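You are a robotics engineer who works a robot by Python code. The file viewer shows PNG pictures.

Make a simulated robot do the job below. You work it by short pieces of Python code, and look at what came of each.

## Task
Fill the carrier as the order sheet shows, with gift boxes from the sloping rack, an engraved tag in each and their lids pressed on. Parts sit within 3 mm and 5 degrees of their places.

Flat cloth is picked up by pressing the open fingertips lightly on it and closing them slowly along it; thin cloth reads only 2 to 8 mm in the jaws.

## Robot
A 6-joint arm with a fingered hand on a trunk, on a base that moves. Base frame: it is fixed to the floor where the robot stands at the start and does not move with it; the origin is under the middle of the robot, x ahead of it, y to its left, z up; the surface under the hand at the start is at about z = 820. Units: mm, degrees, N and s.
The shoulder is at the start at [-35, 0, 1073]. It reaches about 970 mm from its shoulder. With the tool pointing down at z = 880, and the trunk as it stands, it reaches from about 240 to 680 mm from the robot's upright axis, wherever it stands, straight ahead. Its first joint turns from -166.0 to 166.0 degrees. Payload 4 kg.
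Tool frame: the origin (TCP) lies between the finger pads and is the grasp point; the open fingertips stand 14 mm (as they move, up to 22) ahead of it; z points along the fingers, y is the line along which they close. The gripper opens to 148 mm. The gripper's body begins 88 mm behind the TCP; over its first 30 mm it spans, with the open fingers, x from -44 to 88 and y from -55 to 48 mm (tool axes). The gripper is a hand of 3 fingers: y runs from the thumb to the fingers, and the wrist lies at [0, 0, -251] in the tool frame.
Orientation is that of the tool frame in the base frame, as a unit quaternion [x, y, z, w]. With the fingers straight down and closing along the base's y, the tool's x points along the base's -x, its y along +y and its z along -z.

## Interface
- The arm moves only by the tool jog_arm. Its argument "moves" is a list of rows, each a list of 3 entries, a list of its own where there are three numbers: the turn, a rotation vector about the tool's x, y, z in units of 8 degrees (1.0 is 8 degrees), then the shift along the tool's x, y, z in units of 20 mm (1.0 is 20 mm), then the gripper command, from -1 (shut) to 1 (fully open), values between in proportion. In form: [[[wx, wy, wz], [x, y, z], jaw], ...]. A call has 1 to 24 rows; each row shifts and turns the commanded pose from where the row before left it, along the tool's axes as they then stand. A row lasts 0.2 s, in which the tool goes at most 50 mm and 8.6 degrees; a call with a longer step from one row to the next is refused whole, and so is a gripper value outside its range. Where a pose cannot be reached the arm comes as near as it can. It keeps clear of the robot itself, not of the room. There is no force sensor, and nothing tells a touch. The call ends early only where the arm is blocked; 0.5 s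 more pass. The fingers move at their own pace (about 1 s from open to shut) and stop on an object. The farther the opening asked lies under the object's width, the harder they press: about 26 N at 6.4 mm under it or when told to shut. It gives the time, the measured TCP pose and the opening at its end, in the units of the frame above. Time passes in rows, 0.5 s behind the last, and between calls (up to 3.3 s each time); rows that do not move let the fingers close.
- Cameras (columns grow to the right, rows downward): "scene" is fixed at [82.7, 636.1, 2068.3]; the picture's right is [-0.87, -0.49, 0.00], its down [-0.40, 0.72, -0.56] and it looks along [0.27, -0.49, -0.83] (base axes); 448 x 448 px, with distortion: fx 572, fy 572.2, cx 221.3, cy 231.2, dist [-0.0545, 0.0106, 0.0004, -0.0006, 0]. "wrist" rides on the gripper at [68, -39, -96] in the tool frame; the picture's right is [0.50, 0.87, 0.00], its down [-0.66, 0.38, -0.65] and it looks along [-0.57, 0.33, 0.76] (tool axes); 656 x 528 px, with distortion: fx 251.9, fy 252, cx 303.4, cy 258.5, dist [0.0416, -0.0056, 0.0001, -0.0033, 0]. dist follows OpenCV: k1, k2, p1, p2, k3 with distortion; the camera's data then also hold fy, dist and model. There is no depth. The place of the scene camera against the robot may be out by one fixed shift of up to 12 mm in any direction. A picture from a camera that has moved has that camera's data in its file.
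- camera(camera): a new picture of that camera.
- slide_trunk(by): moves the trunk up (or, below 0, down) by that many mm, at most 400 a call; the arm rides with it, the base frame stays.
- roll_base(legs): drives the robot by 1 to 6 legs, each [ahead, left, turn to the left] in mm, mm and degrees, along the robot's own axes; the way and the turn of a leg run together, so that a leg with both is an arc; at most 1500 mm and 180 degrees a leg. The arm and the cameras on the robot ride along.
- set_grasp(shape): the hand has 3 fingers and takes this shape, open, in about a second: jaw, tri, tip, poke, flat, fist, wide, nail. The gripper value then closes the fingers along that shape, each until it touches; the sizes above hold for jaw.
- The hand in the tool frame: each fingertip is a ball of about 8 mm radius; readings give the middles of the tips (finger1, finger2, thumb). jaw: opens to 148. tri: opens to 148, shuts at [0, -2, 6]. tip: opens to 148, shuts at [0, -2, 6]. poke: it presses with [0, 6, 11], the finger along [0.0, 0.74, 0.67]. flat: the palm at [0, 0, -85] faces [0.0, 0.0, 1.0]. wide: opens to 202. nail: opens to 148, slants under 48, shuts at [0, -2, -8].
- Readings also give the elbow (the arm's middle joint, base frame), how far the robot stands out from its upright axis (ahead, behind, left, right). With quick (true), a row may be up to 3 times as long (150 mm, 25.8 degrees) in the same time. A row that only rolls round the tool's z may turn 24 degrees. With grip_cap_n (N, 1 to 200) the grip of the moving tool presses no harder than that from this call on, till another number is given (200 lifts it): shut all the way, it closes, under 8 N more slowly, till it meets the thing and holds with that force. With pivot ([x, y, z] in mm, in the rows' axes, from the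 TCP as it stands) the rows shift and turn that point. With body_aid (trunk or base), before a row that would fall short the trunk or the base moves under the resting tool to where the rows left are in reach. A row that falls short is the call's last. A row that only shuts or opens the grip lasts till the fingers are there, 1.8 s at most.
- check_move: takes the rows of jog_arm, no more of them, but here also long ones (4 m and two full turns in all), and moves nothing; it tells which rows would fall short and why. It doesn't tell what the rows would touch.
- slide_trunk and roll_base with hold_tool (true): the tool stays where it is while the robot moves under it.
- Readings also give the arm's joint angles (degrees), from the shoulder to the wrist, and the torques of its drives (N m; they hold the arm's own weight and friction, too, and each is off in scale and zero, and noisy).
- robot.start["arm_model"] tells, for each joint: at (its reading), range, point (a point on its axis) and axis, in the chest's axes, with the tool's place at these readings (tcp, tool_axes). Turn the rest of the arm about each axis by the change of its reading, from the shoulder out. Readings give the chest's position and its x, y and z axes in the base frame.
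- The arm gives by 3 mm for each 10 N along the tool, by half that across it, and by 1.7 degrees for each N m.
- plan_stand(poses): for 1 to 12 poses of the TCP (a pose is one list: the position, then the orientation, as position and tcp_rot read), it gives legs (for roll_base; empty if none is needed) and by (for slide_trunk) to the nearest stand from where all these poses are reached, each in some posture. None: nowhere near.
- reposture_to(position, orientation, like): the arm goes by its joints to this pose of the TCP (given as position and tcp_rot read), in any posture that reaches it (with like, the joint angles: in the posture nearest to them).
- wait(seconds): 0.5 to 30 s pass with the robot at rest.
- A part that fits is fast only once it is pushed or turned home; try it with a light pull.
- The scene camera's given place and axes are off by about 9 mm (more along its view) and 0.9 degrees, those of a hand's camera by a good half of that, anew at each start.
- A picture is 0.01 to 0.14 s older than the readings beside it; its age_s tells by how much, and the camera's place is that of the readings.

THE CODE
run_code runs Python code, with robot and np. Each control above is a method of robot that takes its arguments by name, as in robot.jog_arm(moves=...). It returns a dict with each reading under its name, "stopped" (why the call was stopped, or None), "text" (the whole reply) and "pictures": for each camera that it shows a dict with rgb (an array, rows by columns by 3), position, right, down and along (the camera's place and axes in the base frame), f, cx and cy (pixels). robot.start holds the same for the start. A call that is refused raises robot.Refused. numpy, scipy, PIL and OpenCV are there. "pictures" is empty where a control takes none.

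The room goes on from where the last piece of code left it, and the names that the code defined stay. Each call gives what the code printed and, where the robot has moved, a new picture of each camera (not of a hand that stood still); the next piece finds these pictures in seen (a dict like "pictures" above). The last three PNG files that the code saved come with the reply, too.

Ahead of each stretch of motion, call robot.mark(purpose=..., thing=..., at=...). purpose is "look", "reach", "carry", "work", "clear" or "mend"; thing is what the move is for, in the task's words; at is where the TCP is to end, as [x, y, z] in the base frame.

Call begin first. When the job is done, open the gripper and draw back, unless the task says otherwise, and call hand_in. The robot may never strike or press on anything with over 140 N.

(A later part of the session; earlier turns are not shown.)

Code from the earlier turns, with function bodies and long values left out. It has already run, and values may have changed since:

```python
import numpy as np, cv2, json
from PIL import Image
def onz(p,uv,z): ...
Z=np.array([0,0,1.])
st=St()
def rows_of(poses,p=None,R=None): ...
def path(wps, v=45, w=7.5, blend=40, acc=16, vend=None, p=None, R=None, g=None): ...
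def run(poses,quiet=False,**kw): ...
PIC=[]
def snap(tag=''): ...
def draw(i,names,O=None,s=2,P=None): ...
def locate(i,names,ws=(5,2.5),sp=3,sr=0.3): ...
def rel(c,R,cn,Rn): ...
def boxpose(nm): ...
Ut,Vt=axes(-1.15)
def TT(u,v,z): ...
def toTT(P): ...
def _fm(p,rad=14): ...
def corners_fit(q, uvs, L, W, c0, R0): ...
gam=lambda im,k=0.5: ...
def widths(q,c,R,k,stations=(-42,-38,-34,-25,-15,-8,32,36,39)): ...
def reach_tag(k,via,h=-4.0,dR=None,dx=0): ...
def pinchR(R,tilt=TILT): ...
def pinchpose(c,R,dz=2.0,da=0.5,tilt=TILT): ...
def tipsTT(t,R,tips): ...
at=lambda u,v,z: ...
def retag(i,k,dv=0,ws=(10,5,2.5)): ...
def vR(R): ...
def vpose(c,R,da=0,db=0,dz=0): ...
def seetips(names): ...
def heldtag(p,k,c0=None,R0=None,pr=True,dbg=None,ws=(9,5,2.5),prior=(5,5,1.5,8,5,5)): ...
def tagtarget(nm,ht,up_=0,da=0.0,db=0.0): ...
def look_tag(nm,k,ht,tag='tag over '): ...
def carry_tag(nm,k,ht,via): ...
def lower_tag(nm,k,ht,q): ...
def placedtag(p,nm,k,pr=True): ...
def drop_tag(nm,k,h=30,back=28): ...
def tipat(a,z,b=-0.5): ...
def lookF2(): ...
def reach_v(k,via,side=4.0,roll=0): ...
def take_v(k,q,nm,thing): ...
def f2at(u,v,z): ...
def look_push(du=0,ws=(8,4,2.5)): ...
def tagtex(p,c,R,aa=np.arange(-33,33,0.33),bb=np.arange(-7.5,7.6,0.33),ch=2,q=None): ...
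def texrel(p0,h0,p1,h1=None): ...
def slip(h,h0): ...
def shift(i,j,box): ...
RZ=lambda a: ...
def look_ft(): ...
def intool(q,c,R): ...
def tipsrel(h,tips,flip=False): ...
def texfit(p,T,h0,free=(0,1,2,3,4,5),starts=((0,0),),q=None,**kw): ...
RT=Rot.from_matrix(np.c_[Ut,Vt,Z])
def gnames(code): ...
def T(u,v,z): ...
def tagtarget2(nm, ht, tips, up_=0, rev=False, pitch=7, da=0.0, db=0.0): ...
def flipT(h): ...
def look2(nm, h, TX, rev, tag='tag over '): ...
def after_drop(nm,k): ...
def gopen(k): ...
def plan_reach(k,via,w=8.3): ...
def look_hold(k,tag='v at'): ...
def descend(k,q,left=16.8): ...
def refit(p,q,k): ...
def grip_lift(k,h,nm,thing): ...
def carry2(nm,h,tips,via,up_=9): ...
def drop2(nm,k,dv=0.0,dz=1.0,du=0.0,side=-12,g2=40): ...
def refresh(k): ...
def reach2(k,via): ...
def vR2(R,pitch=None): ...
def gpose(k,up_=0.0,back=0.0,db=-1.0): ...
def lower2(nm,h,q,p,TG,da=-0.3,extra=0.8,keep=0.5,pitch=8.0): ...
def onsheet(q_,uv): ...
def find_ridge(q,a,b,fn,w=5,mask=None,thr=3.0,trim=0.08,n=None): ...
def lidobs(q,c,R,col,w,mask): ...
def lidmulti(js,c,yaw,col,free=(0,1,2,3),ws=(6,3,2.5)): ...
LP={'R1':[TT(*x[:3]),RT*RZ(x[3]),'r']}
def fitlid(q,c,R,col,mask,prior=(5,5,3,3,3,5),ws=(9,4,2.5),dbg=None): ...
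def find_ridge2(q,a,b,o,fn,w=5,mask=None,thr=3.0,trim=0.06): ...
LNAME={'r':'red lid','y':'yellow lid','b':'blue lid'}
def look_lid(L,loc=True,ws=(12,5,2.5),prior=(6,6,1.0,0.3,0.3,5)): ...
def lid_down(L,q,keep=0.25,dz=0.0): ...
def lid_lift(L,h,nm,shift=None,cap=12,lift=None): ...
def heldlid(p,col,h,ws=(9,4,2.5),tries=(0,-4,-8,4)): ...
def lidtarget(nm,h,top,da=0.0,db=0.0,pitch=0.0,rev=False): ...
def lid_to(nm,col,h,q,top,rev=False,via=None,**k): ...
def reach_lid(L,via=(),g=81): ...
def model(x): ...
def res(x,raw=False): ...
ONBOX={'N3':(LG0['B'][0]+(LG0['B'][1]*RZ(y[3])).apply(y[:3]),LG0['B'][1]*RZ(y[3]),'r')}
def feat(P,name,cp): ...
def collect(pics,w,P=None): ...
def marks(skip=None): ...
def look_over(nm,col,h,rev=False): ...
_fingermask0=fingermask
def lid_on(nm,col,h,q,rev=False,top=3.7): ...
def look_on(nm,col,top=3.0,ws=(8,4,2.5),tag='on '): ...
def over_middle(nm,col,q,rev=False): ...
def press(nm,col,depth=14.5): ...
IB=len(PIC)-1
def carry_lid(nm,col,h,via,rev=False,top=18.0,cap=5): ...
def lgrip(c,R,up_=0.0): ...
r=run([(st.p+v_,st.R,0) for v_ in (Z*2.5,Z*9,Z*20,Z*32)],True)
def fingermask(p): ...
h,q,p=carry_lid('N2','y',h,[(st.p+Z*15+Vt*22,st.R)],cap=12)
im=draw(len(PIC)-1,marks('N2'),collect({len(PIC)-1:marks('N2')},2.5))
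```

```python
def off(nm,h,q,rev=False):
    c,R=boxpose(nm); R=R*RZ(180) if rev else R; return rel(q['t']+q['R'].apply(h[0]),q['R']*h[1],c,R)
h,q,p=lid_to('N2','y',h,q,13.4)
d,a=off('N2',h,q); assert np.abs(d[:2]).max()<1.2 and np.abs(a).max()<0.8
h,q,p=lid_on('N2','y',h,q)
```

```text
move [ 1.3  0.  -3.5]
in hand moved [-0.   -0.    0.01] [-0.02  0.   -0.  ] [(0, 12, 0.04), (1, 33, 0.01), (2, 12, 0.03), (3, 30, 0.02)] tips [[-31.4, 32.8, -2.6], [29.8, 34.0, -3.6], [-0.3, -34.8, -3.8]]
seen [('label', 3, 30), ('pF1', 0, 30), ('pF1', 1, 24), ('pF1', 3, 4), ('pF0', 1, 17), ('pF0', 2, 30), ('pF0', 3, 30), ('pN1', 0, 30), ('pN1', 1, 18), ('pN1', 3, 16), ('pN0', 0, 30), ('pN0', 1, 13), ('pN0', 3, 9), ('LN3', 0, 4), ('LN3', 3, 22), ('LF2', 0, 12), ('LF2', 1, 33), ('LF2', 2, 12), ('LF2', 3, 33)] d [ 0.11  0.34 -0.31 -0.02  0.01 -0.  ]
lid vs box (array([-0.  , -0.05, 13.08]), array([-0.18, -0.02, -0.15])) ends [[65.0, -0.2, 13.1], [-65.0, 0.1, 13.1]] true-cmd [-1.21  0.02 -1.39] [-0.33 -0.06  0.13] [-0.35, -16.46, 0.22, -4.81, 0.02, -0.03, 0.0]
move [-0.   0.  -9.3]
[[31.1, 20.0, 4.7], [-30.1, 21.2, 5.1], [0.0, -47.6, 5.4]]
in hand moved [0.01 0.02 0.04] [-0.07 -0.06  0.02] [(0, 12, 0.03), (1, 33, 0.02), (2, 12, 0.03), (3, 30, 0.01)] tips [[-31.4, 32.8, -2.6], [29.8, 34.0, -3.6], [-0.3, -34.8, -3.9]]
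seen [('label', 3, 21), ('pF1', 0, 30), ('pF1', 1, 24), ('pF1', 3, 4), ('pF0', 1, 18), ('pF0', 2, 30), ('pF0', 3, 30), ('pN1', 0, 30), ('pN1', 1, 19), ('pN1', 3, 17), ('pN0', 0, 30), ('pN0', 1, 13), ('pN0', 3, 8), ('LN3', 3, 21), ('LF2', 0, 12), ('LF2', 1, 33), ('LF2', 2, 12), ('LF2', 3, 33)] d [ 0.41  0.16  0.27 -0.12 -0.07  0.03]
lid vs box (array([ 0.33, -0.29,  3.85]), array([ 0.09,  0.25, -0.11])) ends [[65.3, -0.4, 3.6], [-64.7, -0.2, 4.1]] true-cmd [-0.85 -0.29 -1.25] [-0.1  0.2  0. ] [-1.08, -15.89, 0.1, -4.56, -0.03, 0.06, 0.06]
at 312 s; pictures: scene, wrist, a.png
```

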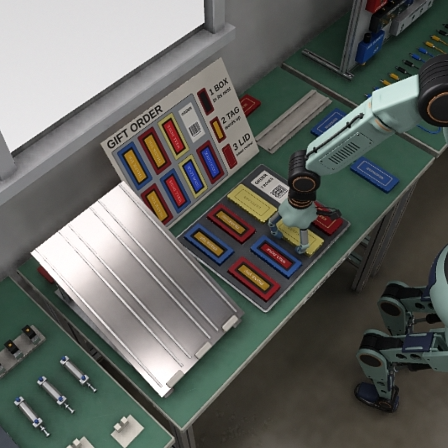

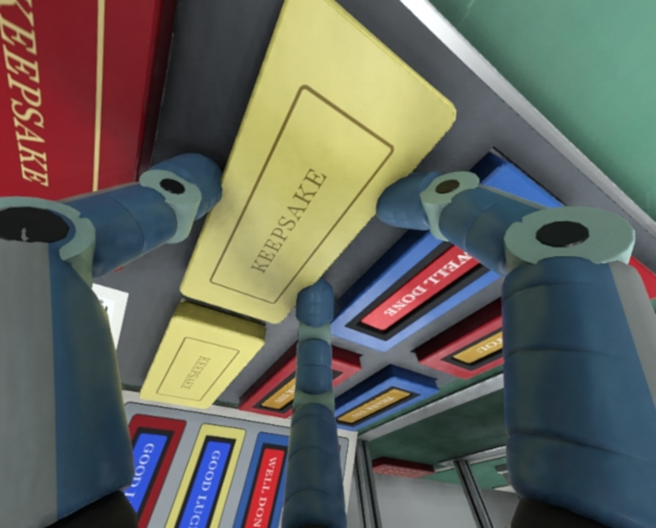

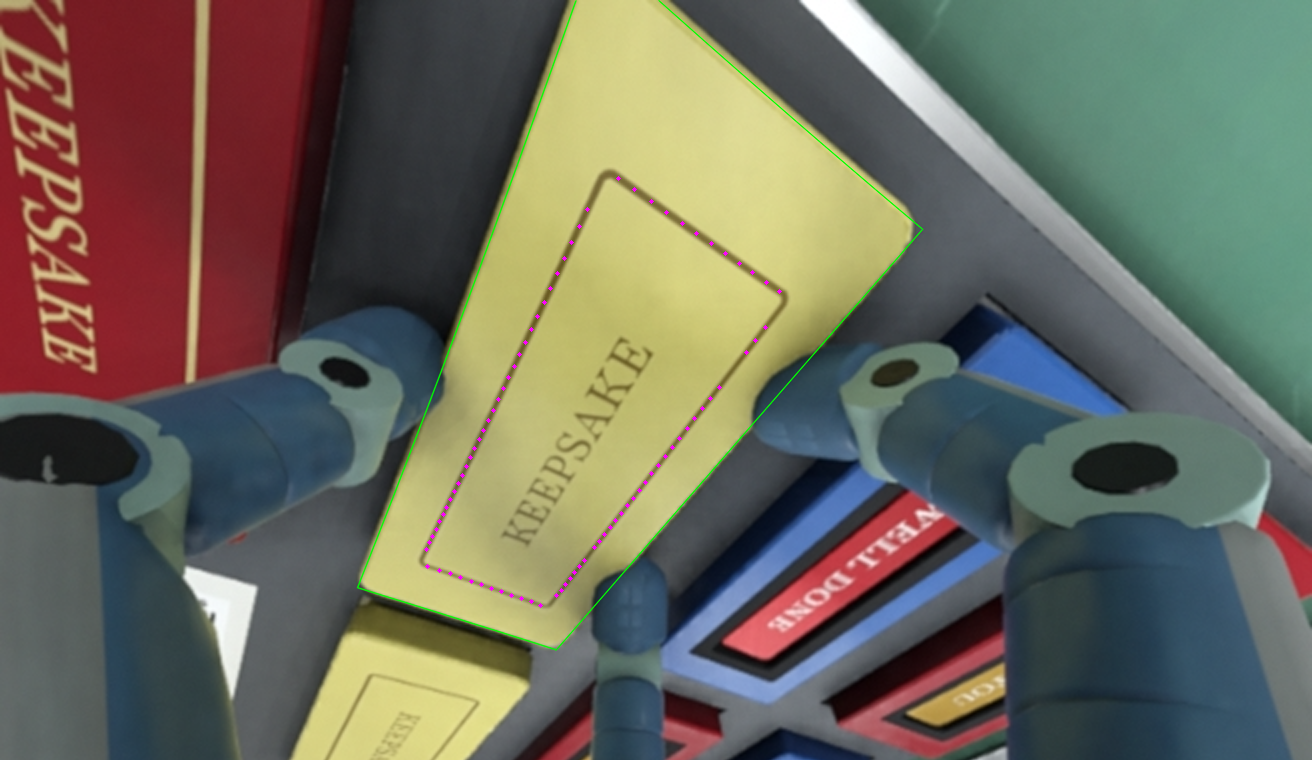

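```python
def over_middle(nm,col,q,g0=92):
    c,R=boxpose(nm); D=q['t']-st.p; Rp_=st.R; touch=c+Z*(4.0+13.7)-D*np.array([1,1,0.7])
    robot.mark(purpose='work',thing=LNAME[col],at=(touch-Z*2).round().tolist()); p0=st.p.copy(); top=touch+Z*7.5
    run([(p0,st.R,g0),(p0+Z*7,st.R,g0),(p0+Z*17,st.R,g0),((p0+Z*22)*0.7+top*0.3,st.R,66),(top*0.8+(p0+Z*22)*0.2,st.R,42),(top-Z*2,st.R,28),(touch+Z*2.5,st.R,28)],True,grip_cap_n=200)
    return look_on(nm,col,4.0)
p,q=over_middle('N2','y',q)
d,a=rel(*ONBOX['N2'][:2],*boxpose('N2')); assert d[2]<5.2 and np.abs(a[:2]).max()<1
p,q=press('N2','y')
```

```text
N2 lid vs box (array([-0.21, -0.58,  3.92]), array([-0.1 , -0.2 ,  0.12])) [(0, 9, 0.04), (1, 13, 0.01), (2, 12, 0.03), (3, 9, 0.02)] TCP over lid [-0.4  0.8 16. ] true-cmd [-1.5  0.  -1.2] [-0.84, -15.8, 0.02, -4.86, 0.0, 0.0, 0.09]
N2 lid vs box (array([ 0.  , -0.21,  2.59]), array([-0.06, -0.12,  0.17])) [(0, 8, 0.04), (1, 13, 0.01), (2, 12, 0.01), (3, 7, 0.06)] TCP over lid [ 0.2  0.1 12.9] true-cmd [-0.7 -0.3  8.9] [-0.65, -4.52, -0.01, -0.08, 0.05, -0.19, 0.05]
torque change [ 0.2 11.3 -0.   4.8  0.  -0.2 -0. ] [[17.6, 11.1, 5.1], [-17.5, 10.8, 5.3], [-0.2, -21.1, 5.5]]
N2 lid vs box (array([ 0.02, -0.13,  2.81]), array([-0.2 , -0.15,  0.17])) [(0, 8, 0.04), (1, 13, 0.01), (2, 12, 0.02), (3, 9, 0.04)] TCP over lid [-0.3  0.3 17.8] true-cmd [-1.2 -0.  -1.5] [-0.37, -15.77, 0.18, -4.64, 0.11, 0.01, -0.02]
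at 317 s; pictures: scene, wrist, a.png
```

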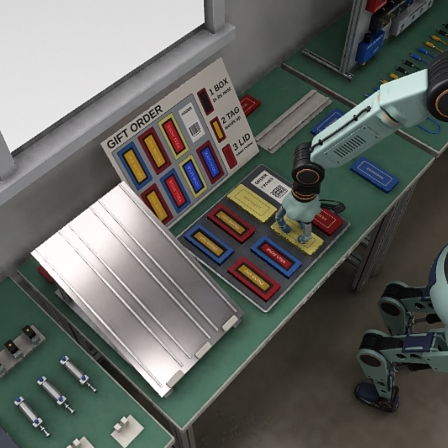

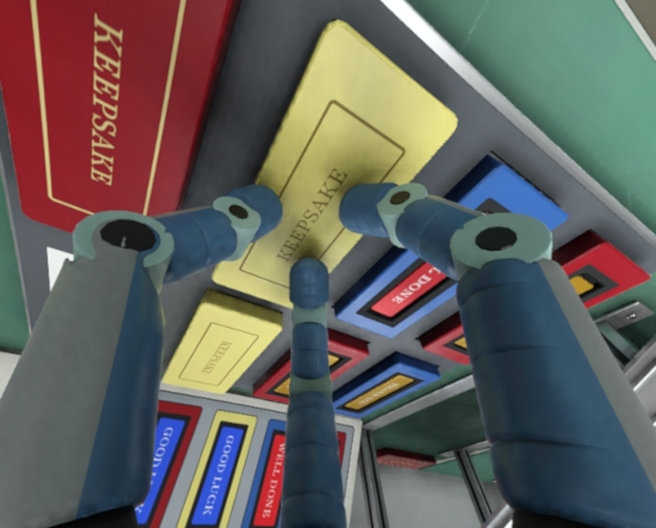

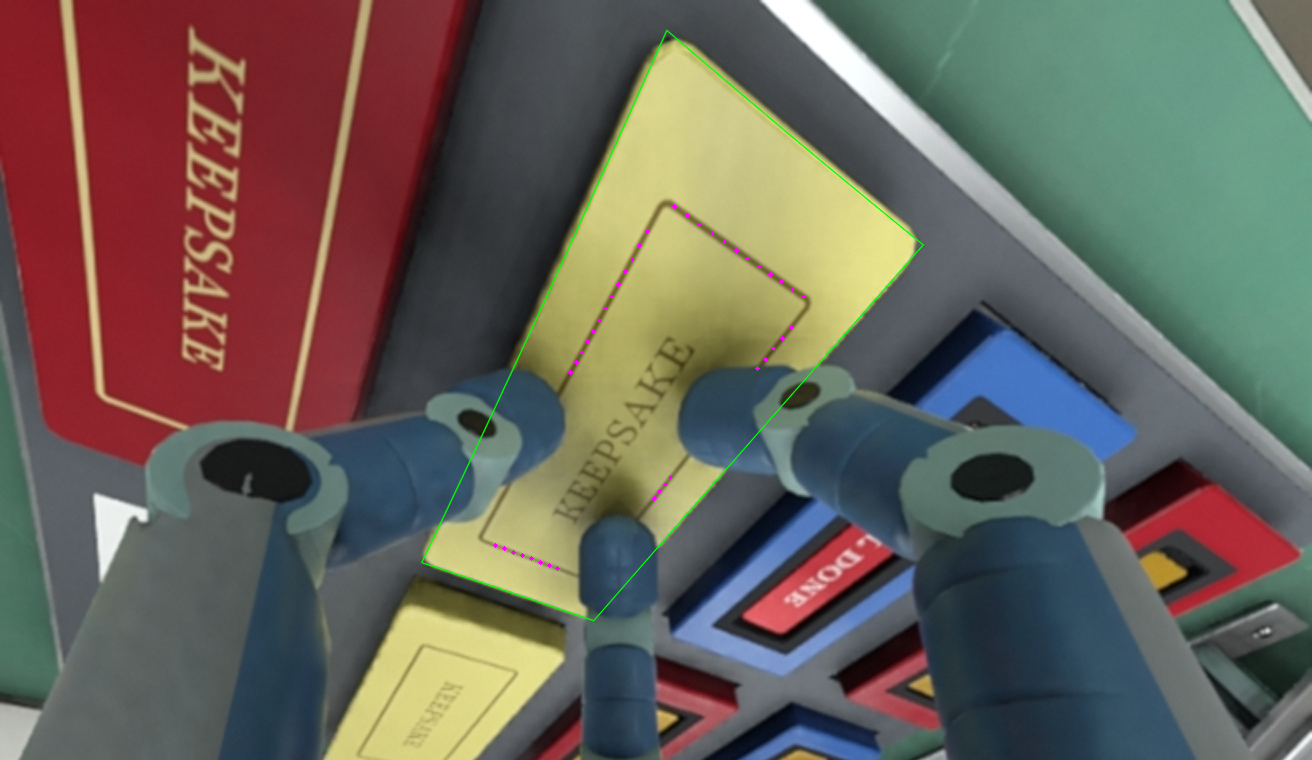

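```python
i=len(PIC)-1; q3=locate(i,marks('N3'),sp=1.5,sr=0.25)
cw,Rw,info=fitlid(q3,*ONBOX['N3'][:2],'r',_fm(PIC[i],12),prior=(4,4,3,0.2,0.2,4),ws=(5,2.5)); print('N3',rel(cw,Rw,*boxpose('N3')),info)
ONBOX['N3']=(ONBOX['N3'][0]+Z*0.25,)+ONBOX['N3'][1:]
jf=[j for j,p_ in enumerate(PIC) if p_['tag']=='fallen lid'][-1]
x,info=lidmulti([jf,IB],TT(309,-424,833),-1,'b',free=(0,1,3),ws=(10,5,2.5)); print(x.round(1),info); LP['B1'][:2]=TT(*x[:3]),RT*RZ(x[3])
def reach_lid(L,via=(),g=96,**kw):
    pp,RR=lgrip(*LP[L][:2]); ps=path([(a,b,g) for a,b in via]+[(pp+Z*48,RR,g),(pp+Z*20,RR,g,14)],v=42,w=8.2,blend=30,vend=3)
    t_=robot.check_move(moves=rows_of(ps[:24]))['text']; assert t_.startswith('every row'),t_
    robot.mark(purpose='reach',thing=LNAME[LP[L][2]],at=pp.round().tolist()); run(ps,True)
    return look_lid(L,**kw)
p,q,h=reach_lid('B1',[(st.p+Z*24-Vt*30,st.R)])
```

```text
N3 (array([-0.05, -0.51,  2.79]), array([-0.02, -0.03,  0.1 ])) [(0, 6, 0.04), (1, 25, 0.03), (3, 31, 0.03)]
[ 309.3 -424.8  833.    -1.2   94.9   35.6] [(168, 1, 11, -0.12), (168, 2, 10, -0.0), (168, 3, 5, -0.12), (162, 1, 13, -0.02), (162, 3, 13, -0.06)]
B1 [ 308.7 -424.5  832.9] [-0.03 -0.06 -1.15] [(0, 12, 0.02), (1, 33, 0.02), (2, 12, 0.02), (3, 33, 0.01)]
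TCP in lid [-1.34 13.52 21.68] tips [[-50.6, 41.3, 15.7], [46.6, 41.4, 15.5], [-1.7, -43.0, 15.6]] true-cmd [-1.87  0.55  0.08]
at 320 s; pictures: scene, wrist, a.png
```

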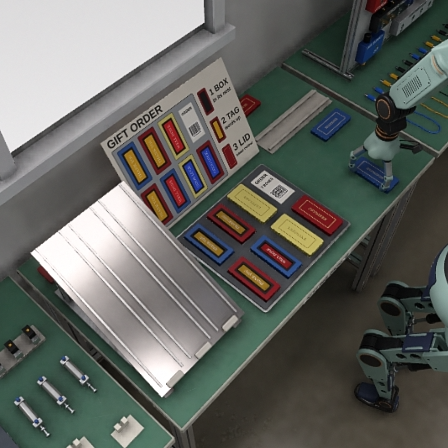

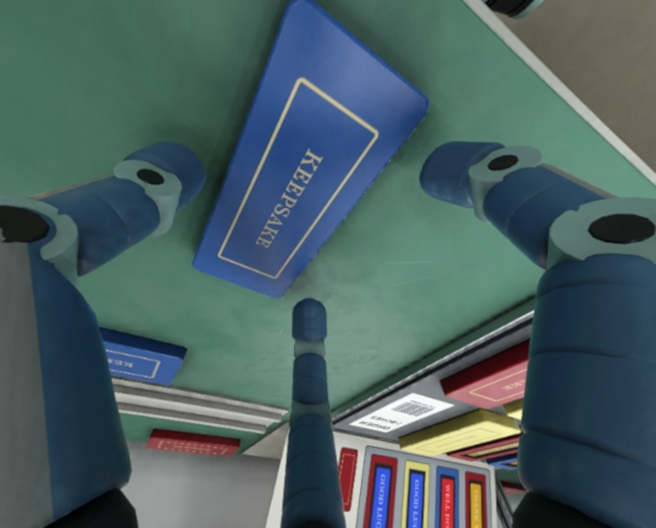

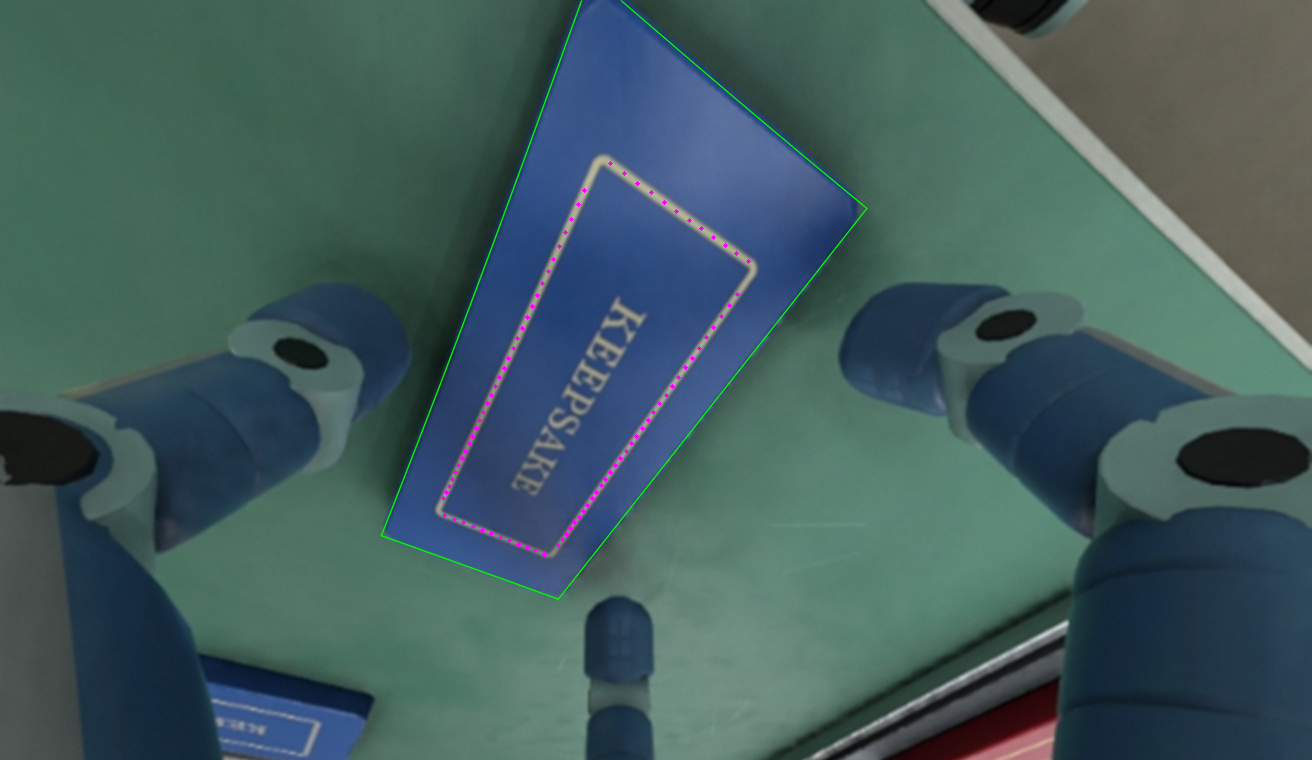

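```python
def lid_lift(L,h,nm,lift=(Z*2.5,Z*9,Z*20,Z*32)):
    col=LP[L][2]
    r=run([(st.p,st.R,0)],True,grip_cap_n=12); print(r['grip_width'],r['fingertips'])
    p=snap('lid grip'); h=heldlid(p,col,h); assert max(t[2] for t in tipsrel(h,p['tips']))<-1.5
    robot.mark(purpose='carry',thing=LNAME[col],at=(boxpose(nm)[0]+Vt*12+Z*5).round().tolist())
    r=run([(st.p+v_,st.R,0) for v_ in lift],True); print(r['fingertips'])
    p=snap('lid lift'); h=heldlid(p,col,h,ws=(6,2.5)); return h,p
p,q,h=lid_down('B1',q,keep=0.2,dz=-0.1)
assert np.mean([t[2] for t in tipsrel(h,p['tips'])])<-3.2
h,p=lid_lift('B1',h,'N1')
```

```text
[1.14, -11.86, 0.02, -3.4, 0.09, -0.06, -0.01] [[49.3, 27.8, 6.1], [-47.9, 27.9, 5.9], [0.3, -56.5, 6.3]]
B1 [ 308.3 -425.4  833.5] [-0.06 -0.1  -1.16] [(0, 12, 0.02), (1, 33, 0.02), (2, 12, 0.02), (3, 33, 0.01)]
TCP in lid [ 0.05 13.16  2.15] tips [[-49.2, 41.0, -3.9], [48.0, 41.0, -3.7], [-0.3, -43.3, -4.3]] true-cmd [-1.93 -0.56  1.42]
77.4 [[40.5, 24.5, 5.2], [-38.1, 23.7, 5.8], [0.0, -46.4, 6.1]]
in hand moved [0.25 1.97 0.28] [-0.42  0.04 -0.43] [(0, 12, 0.02), (1, 33, 0.02), (2, 12, 0.02), (3, 33, 0.01)] tips [[-40.9, 35.5, -3.1], [37.7, 35.2, -3.6], [0.0, -35.2, -4.6]]
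[[31.1, 19.5, 4.9], [-29.8, 20.3, 4.4], [-0.2, -47.8, 6.7]]
in hand moved [ 0.36 -2.03  0.31] [ 0.89  0.55 -0.44] [(0, 12, 0.03), (1, 33, 0.02), (2, 12, 0.03), (3, 29, 0.01)] tips [[-32.1, 32.3, -3.9], [28.8, 33.9, -2.8], [0.2, -34.6, -5.0]]
at 324 s; pictures: scene, wrist, a.png
```

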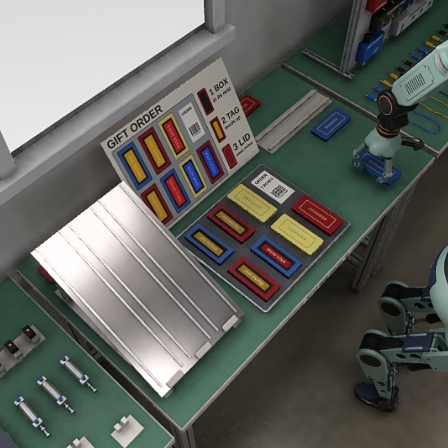

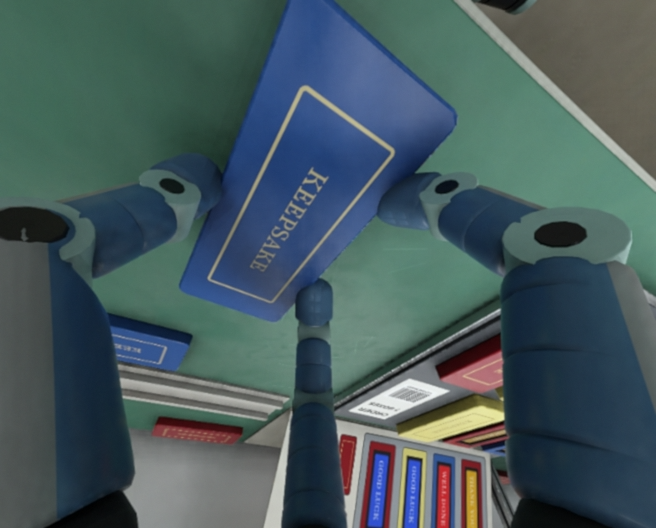

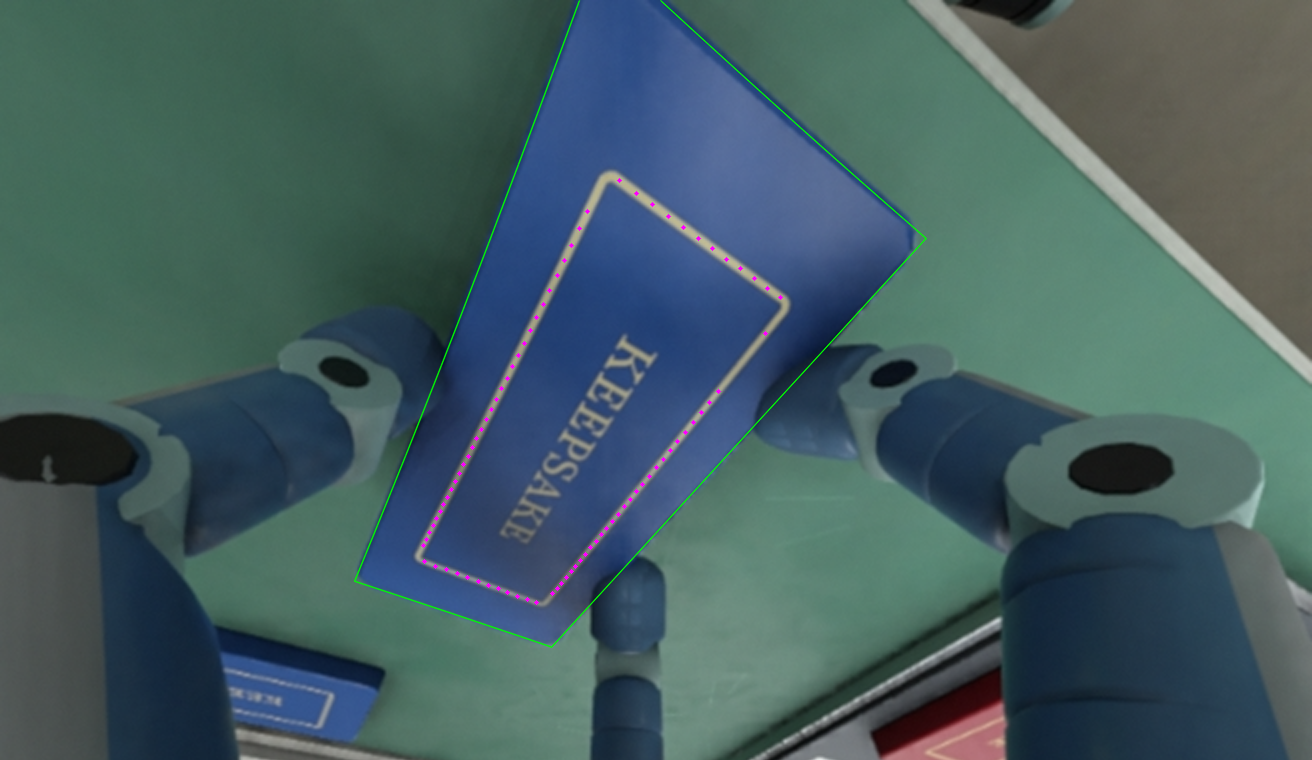

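```python
h,q,p=carry_lid('N1','b',h,[(st.p+Z*16+Vt*22,st.R)],cap=12)
d,a=off('N1',h,q); assert np.abs(d[:2]).max()<4 and np.abs(a).max()<2
h,q,p=lid_to('N1','b',h,q,13.4)
d,a=off('N1',h,q); assert np.abs(d[:2]).max()<1.2 and np.abs(a).max()<0.8
h,q,p=lid_on('N1','b',h,q)
```

```text
[[31.1, 19.5, 4.9], [-30.7, 20.1, 5.2], [-0.2, -47.8, 6.7]]
in hand moved [ 0.13 -0.2  -0.06] [-0.05  0.05  0.11] [(0, 12, 0.02), (1, 33, 0.01), (2, 12, 0.03), (3, 30, 0.01)] tips [[-32.1, 32.5, -3.9], [29.6, 33.9, -3.5], [-0.0, -34.4, -4.9]]
seen [('pF1', 0, 30), ('pF1', 1, 30), ('pF1', 2, 30), ('pF1', 3, 30), ('pF0', 0, 30), ('pF0', 1, 24), ('pF0', 3, 3), ('pN0', 0, 30), ('pN0', 1, 18), ('pN0', 3, 16), ('LF2', 3, 3), ('LN2', 0, 5), ('LN2', 1, 4), ('LN2', 3, 23)] d [ 0.41  0.6   0.47 -0.1   0.01  0.04]
lid vs box (array([-1.21,  0.19, 15.85]), array([-0.36, -0.15,  0.03])) ends [[63.8, 0.2, 16.0], [-66.2, 0.2, 15.7]] true-cmd [-1.33  0.39 -2.16] [-0.34 -0.12 -0.08] [-1.03, -17.34, 0.08, -5.52, 0.03, -0.05, -0.01]
move [ 1.2 -0.2 -2.4]
in hand moved [ 0. -0.  0.] [-0.01  0.01 -0.  ] [(0, 12, 0.01), (1, 33, 0.01), (2, 12, 0.03), (3, 30, 0.01)] tips [[-32.1, 32.5, -3.9], [29.6, 33.9, -3.5], [-0.0, -34.4, -4.9]]
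seen [('pF1', 0, 30), ('pF1', 1, 30), ('pF1', 2, 30), ('pF1', 3, 30), ('pF0', 0, 30), ('pF0', 1, 23), ('pN0', 0, 30), ('pN0', 1, 18), ('pN0', 3, 16), ('LN2', 0, 4), ('LN2', 3, 21)] d [ 0.2  -0.58  0.3   0.01 -0.12  0.09]
lid vs box (array([ 0.07, -0.8 , 12.87]), array([0.07, 0.22, 0.11])) ends [[65.1, -0.7, 12.6], [-64.9, -0.9, 13.1]] true-cmd [-1.28 -0.41 -2.68] [-0.22  0.07  0.03] [-1.29, -17.52, 0.02, -5.19, -0.01, -0.06, 0.07]
move [-0.1  0.8 -9.2]
[[31.1, 19.5, 4.9], [-30.7, 20.1, 5.2], [-0.2, -47.8, 6.7]]
in hand moved [ 0.01 -0.04  0.01] [-0.02 -0.   -0.02] [(0, 12, 0.01), (1, 33, 0.02), (2, 12, 0.03), (3, 30, 0.01)] tips [[-32.2, 32.5, -3.9], [29.6, 33.9, -3.5], [-0.0, -34.4, -5.0]]
seen [('pF1', 0, 30), ('pF1', 1, 30), ('pF1', 2, 30), ('pF1', 3, 30), ('pF0', 0, 30), ('pF0', 1, 24), ('pF0', 3, 3), ('pN0', 0, 30), ('pN0', 1, 19), ('pN0', 3, 17), ('LN2', 3, 21)] d [ 0.62 -0.14 -0.19 -0.1  -0.02  0.09]
lid vs box (array([0.07, 0.35, 4.59]), array([0.04, 0.24, 0.08])) ends [[65.1, 0.4, 4.3], [-64.9, 0.3, 4.9]] true-cmd [-1.23 -0.03 -1.78] [-0.1   0.3   0.14] [-1.31, -17.68, 0.11, -5.13, 0.02, -0.05, 0.05]
at 329 s; pictures: scene, wrist, a.png
```

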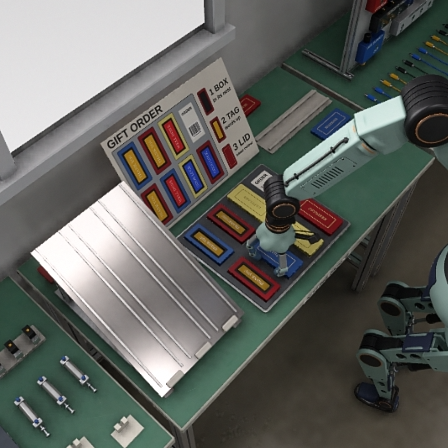

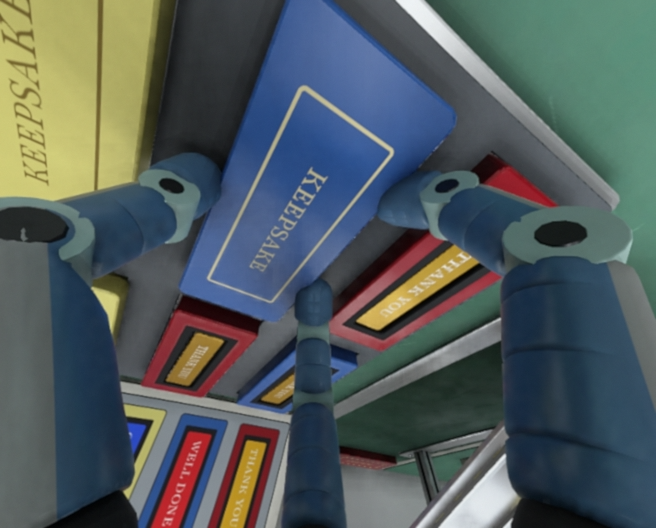

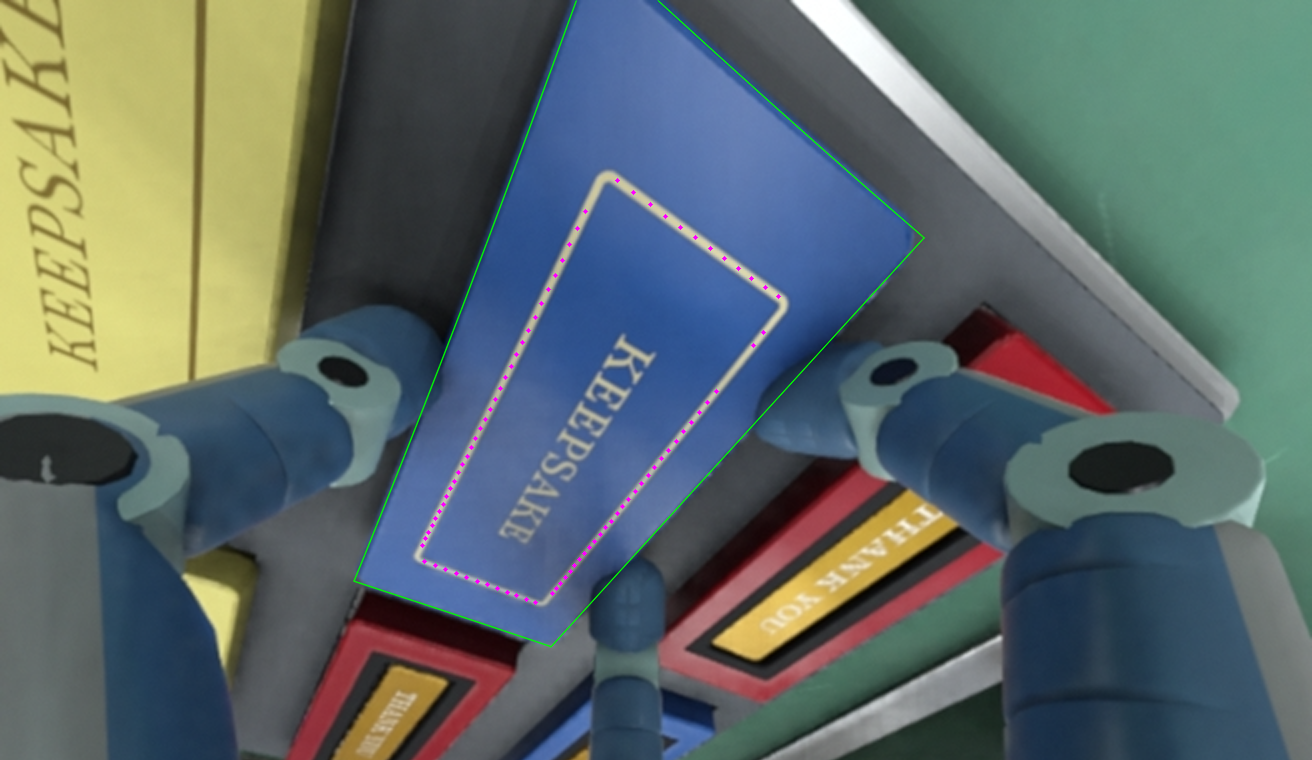

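```python
p,q=over_middle('N1','b',q)
d,a=rel(*ONBOX['N1'][:2],*boxpose('N1')); assert d[2]<5.2 and np.abs(a[:2]).max()<1
p,q=press('N1','b')
```

```text
N1 lid vs box (array([-0.19, -0.52,  3.94]), array([-0.19, -0.16,  0.09])) [(0, 9, 0.03), (1, 13, 0.02), (2, 12, 0.02), (3, 6, 0.03)] TCP over lid [-0.1  0.1 16.1] true-cmd [-1.6 -0.4 -1.4] [-1.46, -16.81, 0.05, -5.2, -0.03, -0.04, 0.05]
N1 lid vs box (array([-0.11, -0.13,  2.79]), array([-0.33, -0.06,  0.08])) [(0, 4, 0.02), (1, 13, 0.01), (2, 12, 0.02), (3, 7, 0.04)] TCP over lid [ 0.2 -0.6  8.7] true-cmd [-1.2 -0.7  4.5] [-1.65, -11.36, 0.09, -2.79, 0.28, -0.63, 0.08]
torque change [-0.2  5.4  0.   2.4  0.3 -0.6  0. ] [[8.6, 4.0, 1.8], [-10.3, 5.2, 1.5], [0.1, -13.0, 0.3]]
N1 lid vs box (array([-0.04, -0.07,  2.75]), array([-0.15, -0.16,  0.1 ])) [(0, 8, 0.02), (1, 13, 0.01), (2, 12, 0.03), (3, 8, 0.03)] TCP over lid [ 0.1 -0.2 18. ] true-cmd [-1.2 -0.2 -1.7] [-1.29, -17.17, -0.09, -5.25, 0.07, 0.06, -0.01]
at 335 s; pictures: scene, wrist, a.png
```

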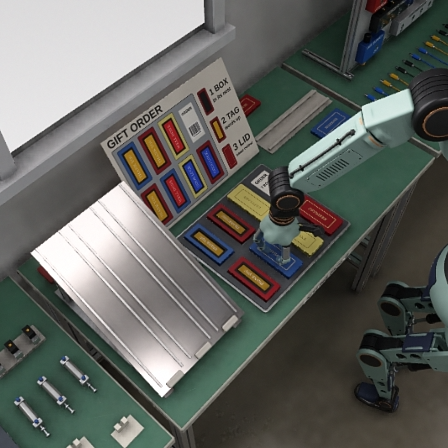

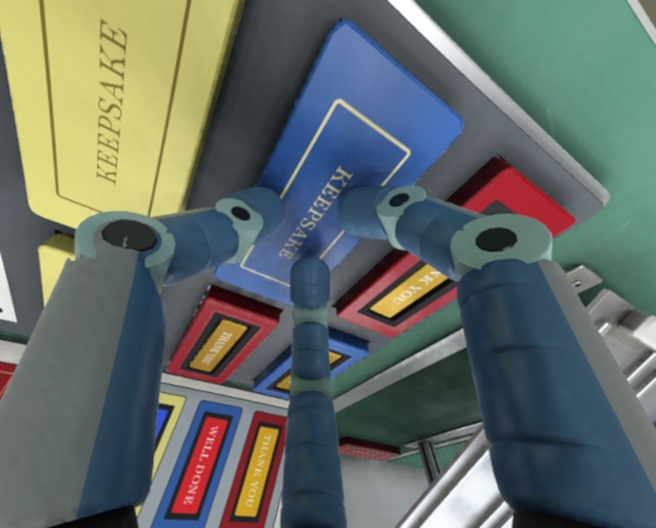

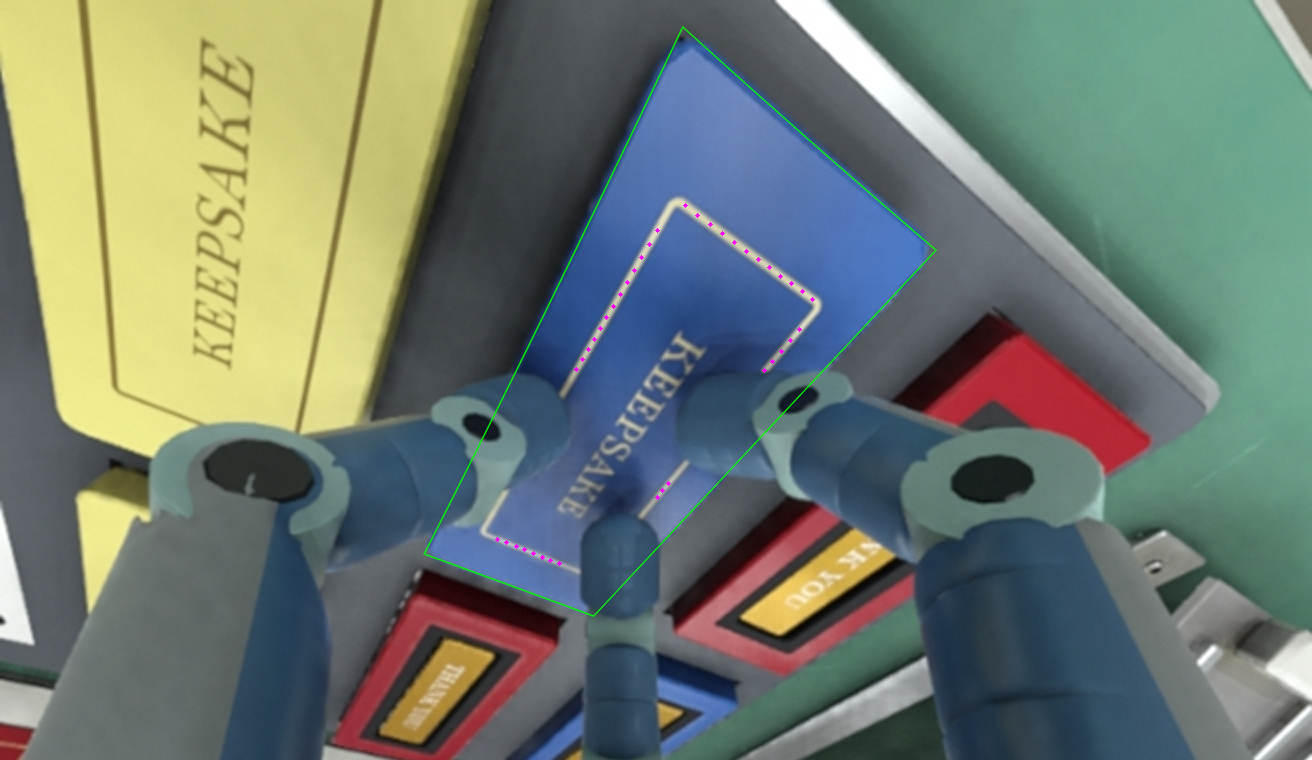

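```python
x,info=lidmulti([IB,IB+1,IB+2,IB+3],TT(516,-498,833),-90,'b',free=(0,1,3),ws=(8,5,2.5)); print(x.round(1),info); LP['B2'][:2]=TT(*x[:3]),RT*RZ(x[3])
p,q,h=reach_lid('B2',[(st.p+Z*26-Vt*30+Ut*10,RZ(-6)*st.R)])
```

```text
[ 517.1 -501.2  833.   -90.1   94.9   35.6] [(162, 0, 10, -0.27), (162, 1, 9, -0.23), (162, 2, 10, -0.37), (162, 3, 5, -0.4), (163, 0, 10, -0.22), (163, 1, 10, 0.19), (163, 2, 10, -0.01), (163, 3, 8, 0.03), (164, 0, 10, -0.17), (164, 1, 10, 0.15), (164, 2, 10, -0.08), (164, 3, 7, 0.05), (165, 0, 10, -0.03), (165, 1, 9, -0.18), (165, 2, 10, -0.46), (165, 3, 7, 0.03)]
B2 [ 517.1 -501.3  833.9] [ -0.17  -0.11 -90.39] [(0, 12, 0.03), (1, 33, 0.02), (2, 12, 0.02), (3, 33, 0.02)]
TCP in lid [ 0.96 12.23 21.25] tips [[-46.4, 40.8, 14.9], [49.1, 39.9, 15.1], [1.4, -43.8, 14.9]] true-cmd [-1.08 -1.05  0.67]
at 338 s; pictures: scene, wrist, a.png
```

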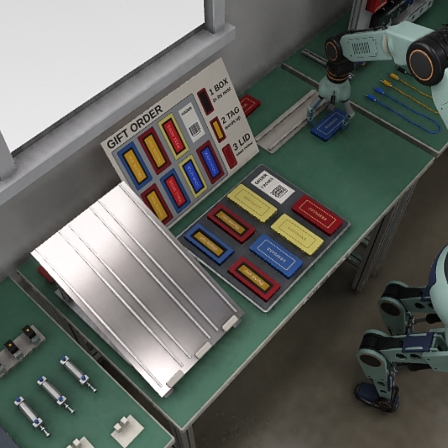

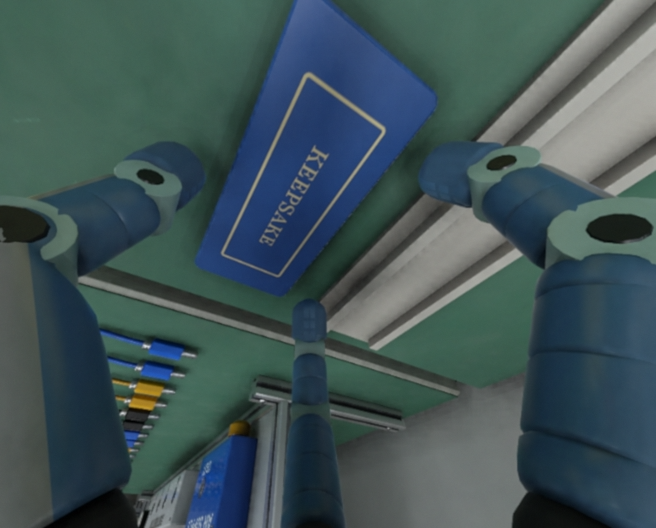

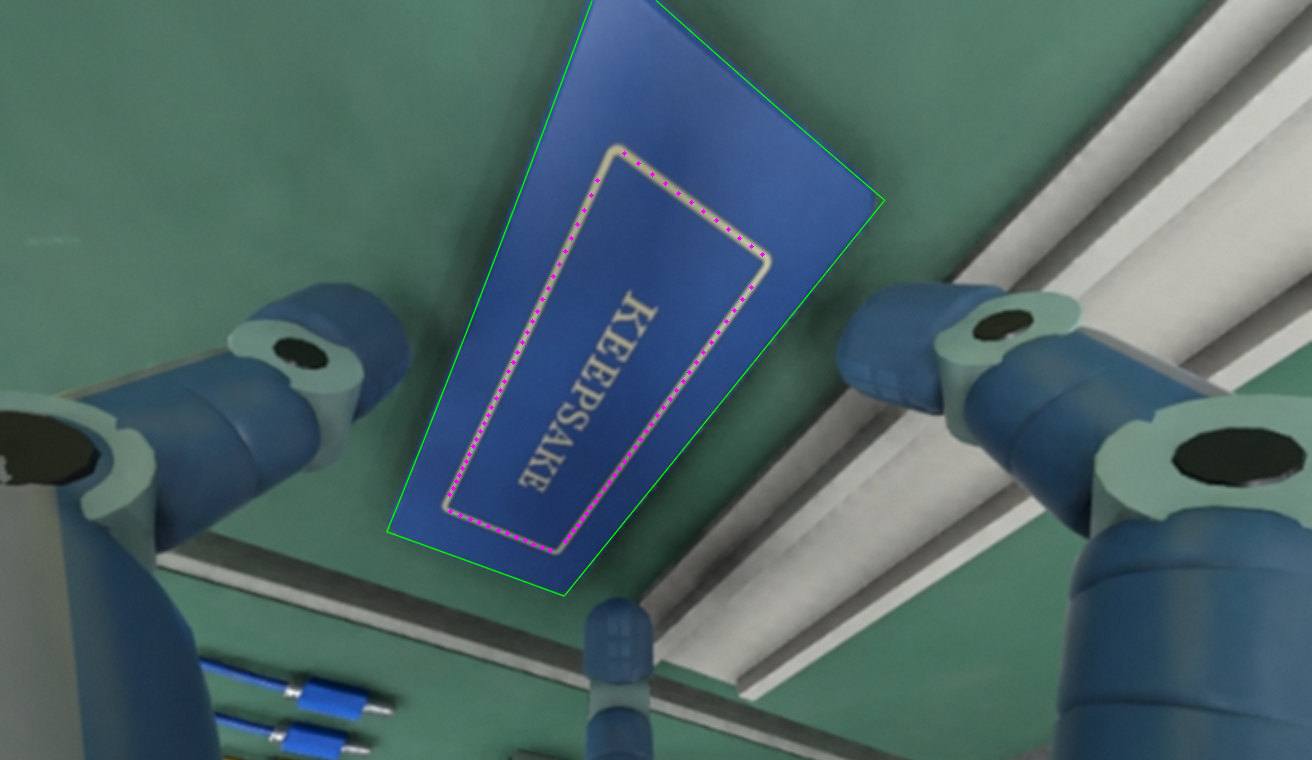

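```python
e_=toTT(onz(q,np.array([[476,141.],[325,301.]]),825)); print(e_.round(1)); assert e_[:,0].min()>568
p,q,h=lid_down('B2',q,keep=0.2,dz=-0.1)
assert np.mean([t[2] for t in tipsrel(h,p['tips'])])<-3.2
h,p=lid_lift('B2',h,'F0')
```

```text
[[ 575.7 -439.1  825. ]
 [ 579.  -563.6  825. ]]
[1.4, -19.82, 0.08, -5.94, 0.12, -0.11, -0.01] [[47.3, 28.7, 6.2], [-48.2, 27.6, 6.2], [-0.3, -56.0, 6.4]]
B2 [ 516.7 -501.3  832.6] [ -0.13  -0.09 -90.41] [(0, 12, 0.03), (1, 33, 0.02), (2, 12, 0.02), (3, 33, 0.01)]
TCP in lid [-0.93 12.85  2.62] tips [[-48.3, 41.4, -3.6], [47.2, 40.6, -3.4], [-0.4, -43.1, -3.9]] true-cmd [-1.76  0.04  0.59]
83.2 [[43.0, 25.0, 6.2], [-42.1, 24.4, 5.8], [-0.8, -49.9, 5.5]]
in hand moved [0.76 0.27 0.08] [-0.03 -0.11 -0.46] [(0, 12, 0.02), (1, 33, 0.02), (2, 12, 0.02), (3, 33, 0.01)] tips [[-45.1, 37.1, -3.6], [40.0, 37.5, -3.2], [-0.4, -37.3, -3.1]]
[[27.6, 20.0, 4.4], [-27.6, 20.3, 3.1], [0.1, -49.1, 6.4]]
in hand moved [-0.1  -0.88  0.73] [0.42 0.68 0.74] [(0, 12, 0.02), (1, 33, 0.02), (2, 12, 0.03), (3, 32, 0.01)] tips [[-29.1, 33.5, -3.1], [26.1, 33.7, -1.2], [-1.6, -35.7, -4.5]]
at 342 s; pictures: scene, wrist, a.png
```

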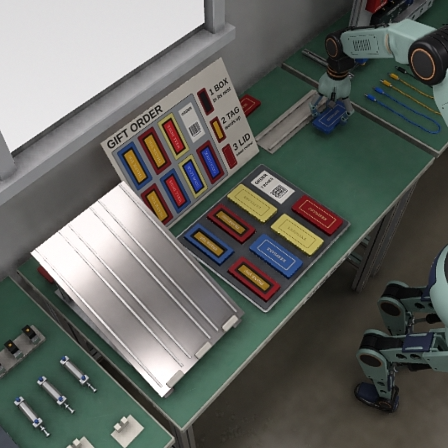

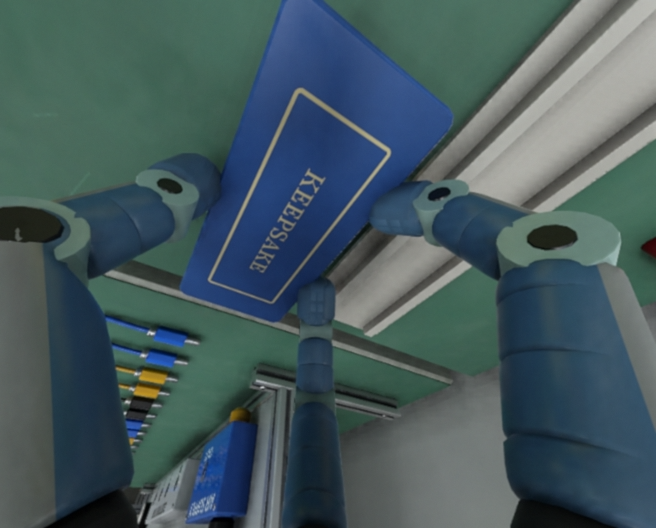

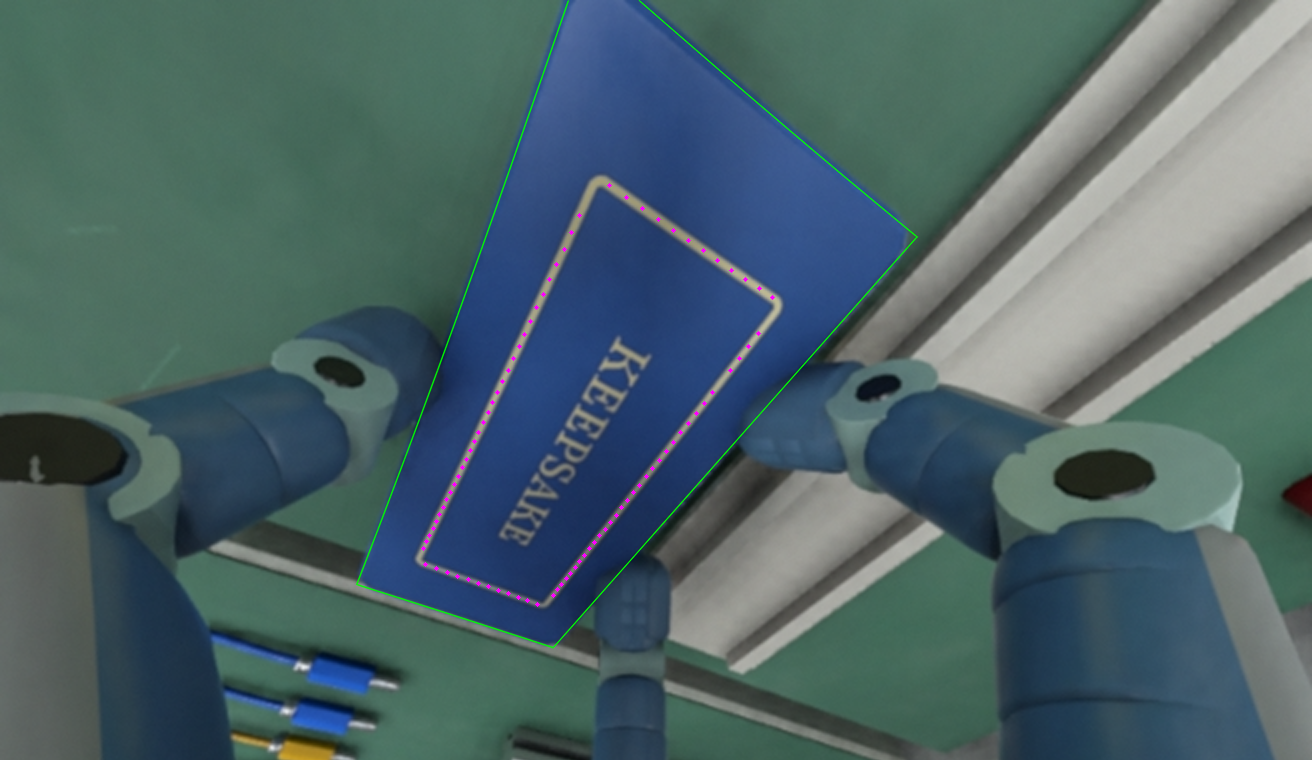

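```python
h,q,p=carry_lid('F0','b',h,[(st.p+Z*16+Vt*22-Ut*5,st.R)],cap=12)
im=draw(len(PIC)-1,marks('F0'),collect({len(PIC)-1:marks('F0')},2.5)); Image.fromarray(im).save('a.png')
```

```text
[[27.6, 17.7, 4.0], [-28.8, 19.0, 4.3], [-0.4, -50.4, 6.0]]
in hand moved [ 0.08 -1.5  -0.16] [-0.42  0.18  0.39] [(0, 12, 0.01), (1, 33, 0.02), (2, 12, 0.03), (3, 30, 0.01)] tips [[-28.9, 32.9, -2.4], [27.5, 33.7, -1.9], [-1.5, -35.4, -4.2]]
seen [('pF1', 0, 7), ('pF1', 1, 9), ('pF1', 3, 17)] d [ 0.34 -1.09  0.24  0.01  0.01  0.07]
lid vs box (array([-1.08, -1.58, 15.86]), array([-0.59,  0.36,  0.5 ])) ends [[63.9, -1.0, 15.4], [-66.1, -2.1, 16.3]] true-cmd [-1.18 -0.08 -2.02] [-0.12  0.22  0.1 ] [-1.84, -24.24, -0.03, -6.7, 0.07, -0.05, 0.05]
at 346 s; pictures: scene, wrist, a.png
```

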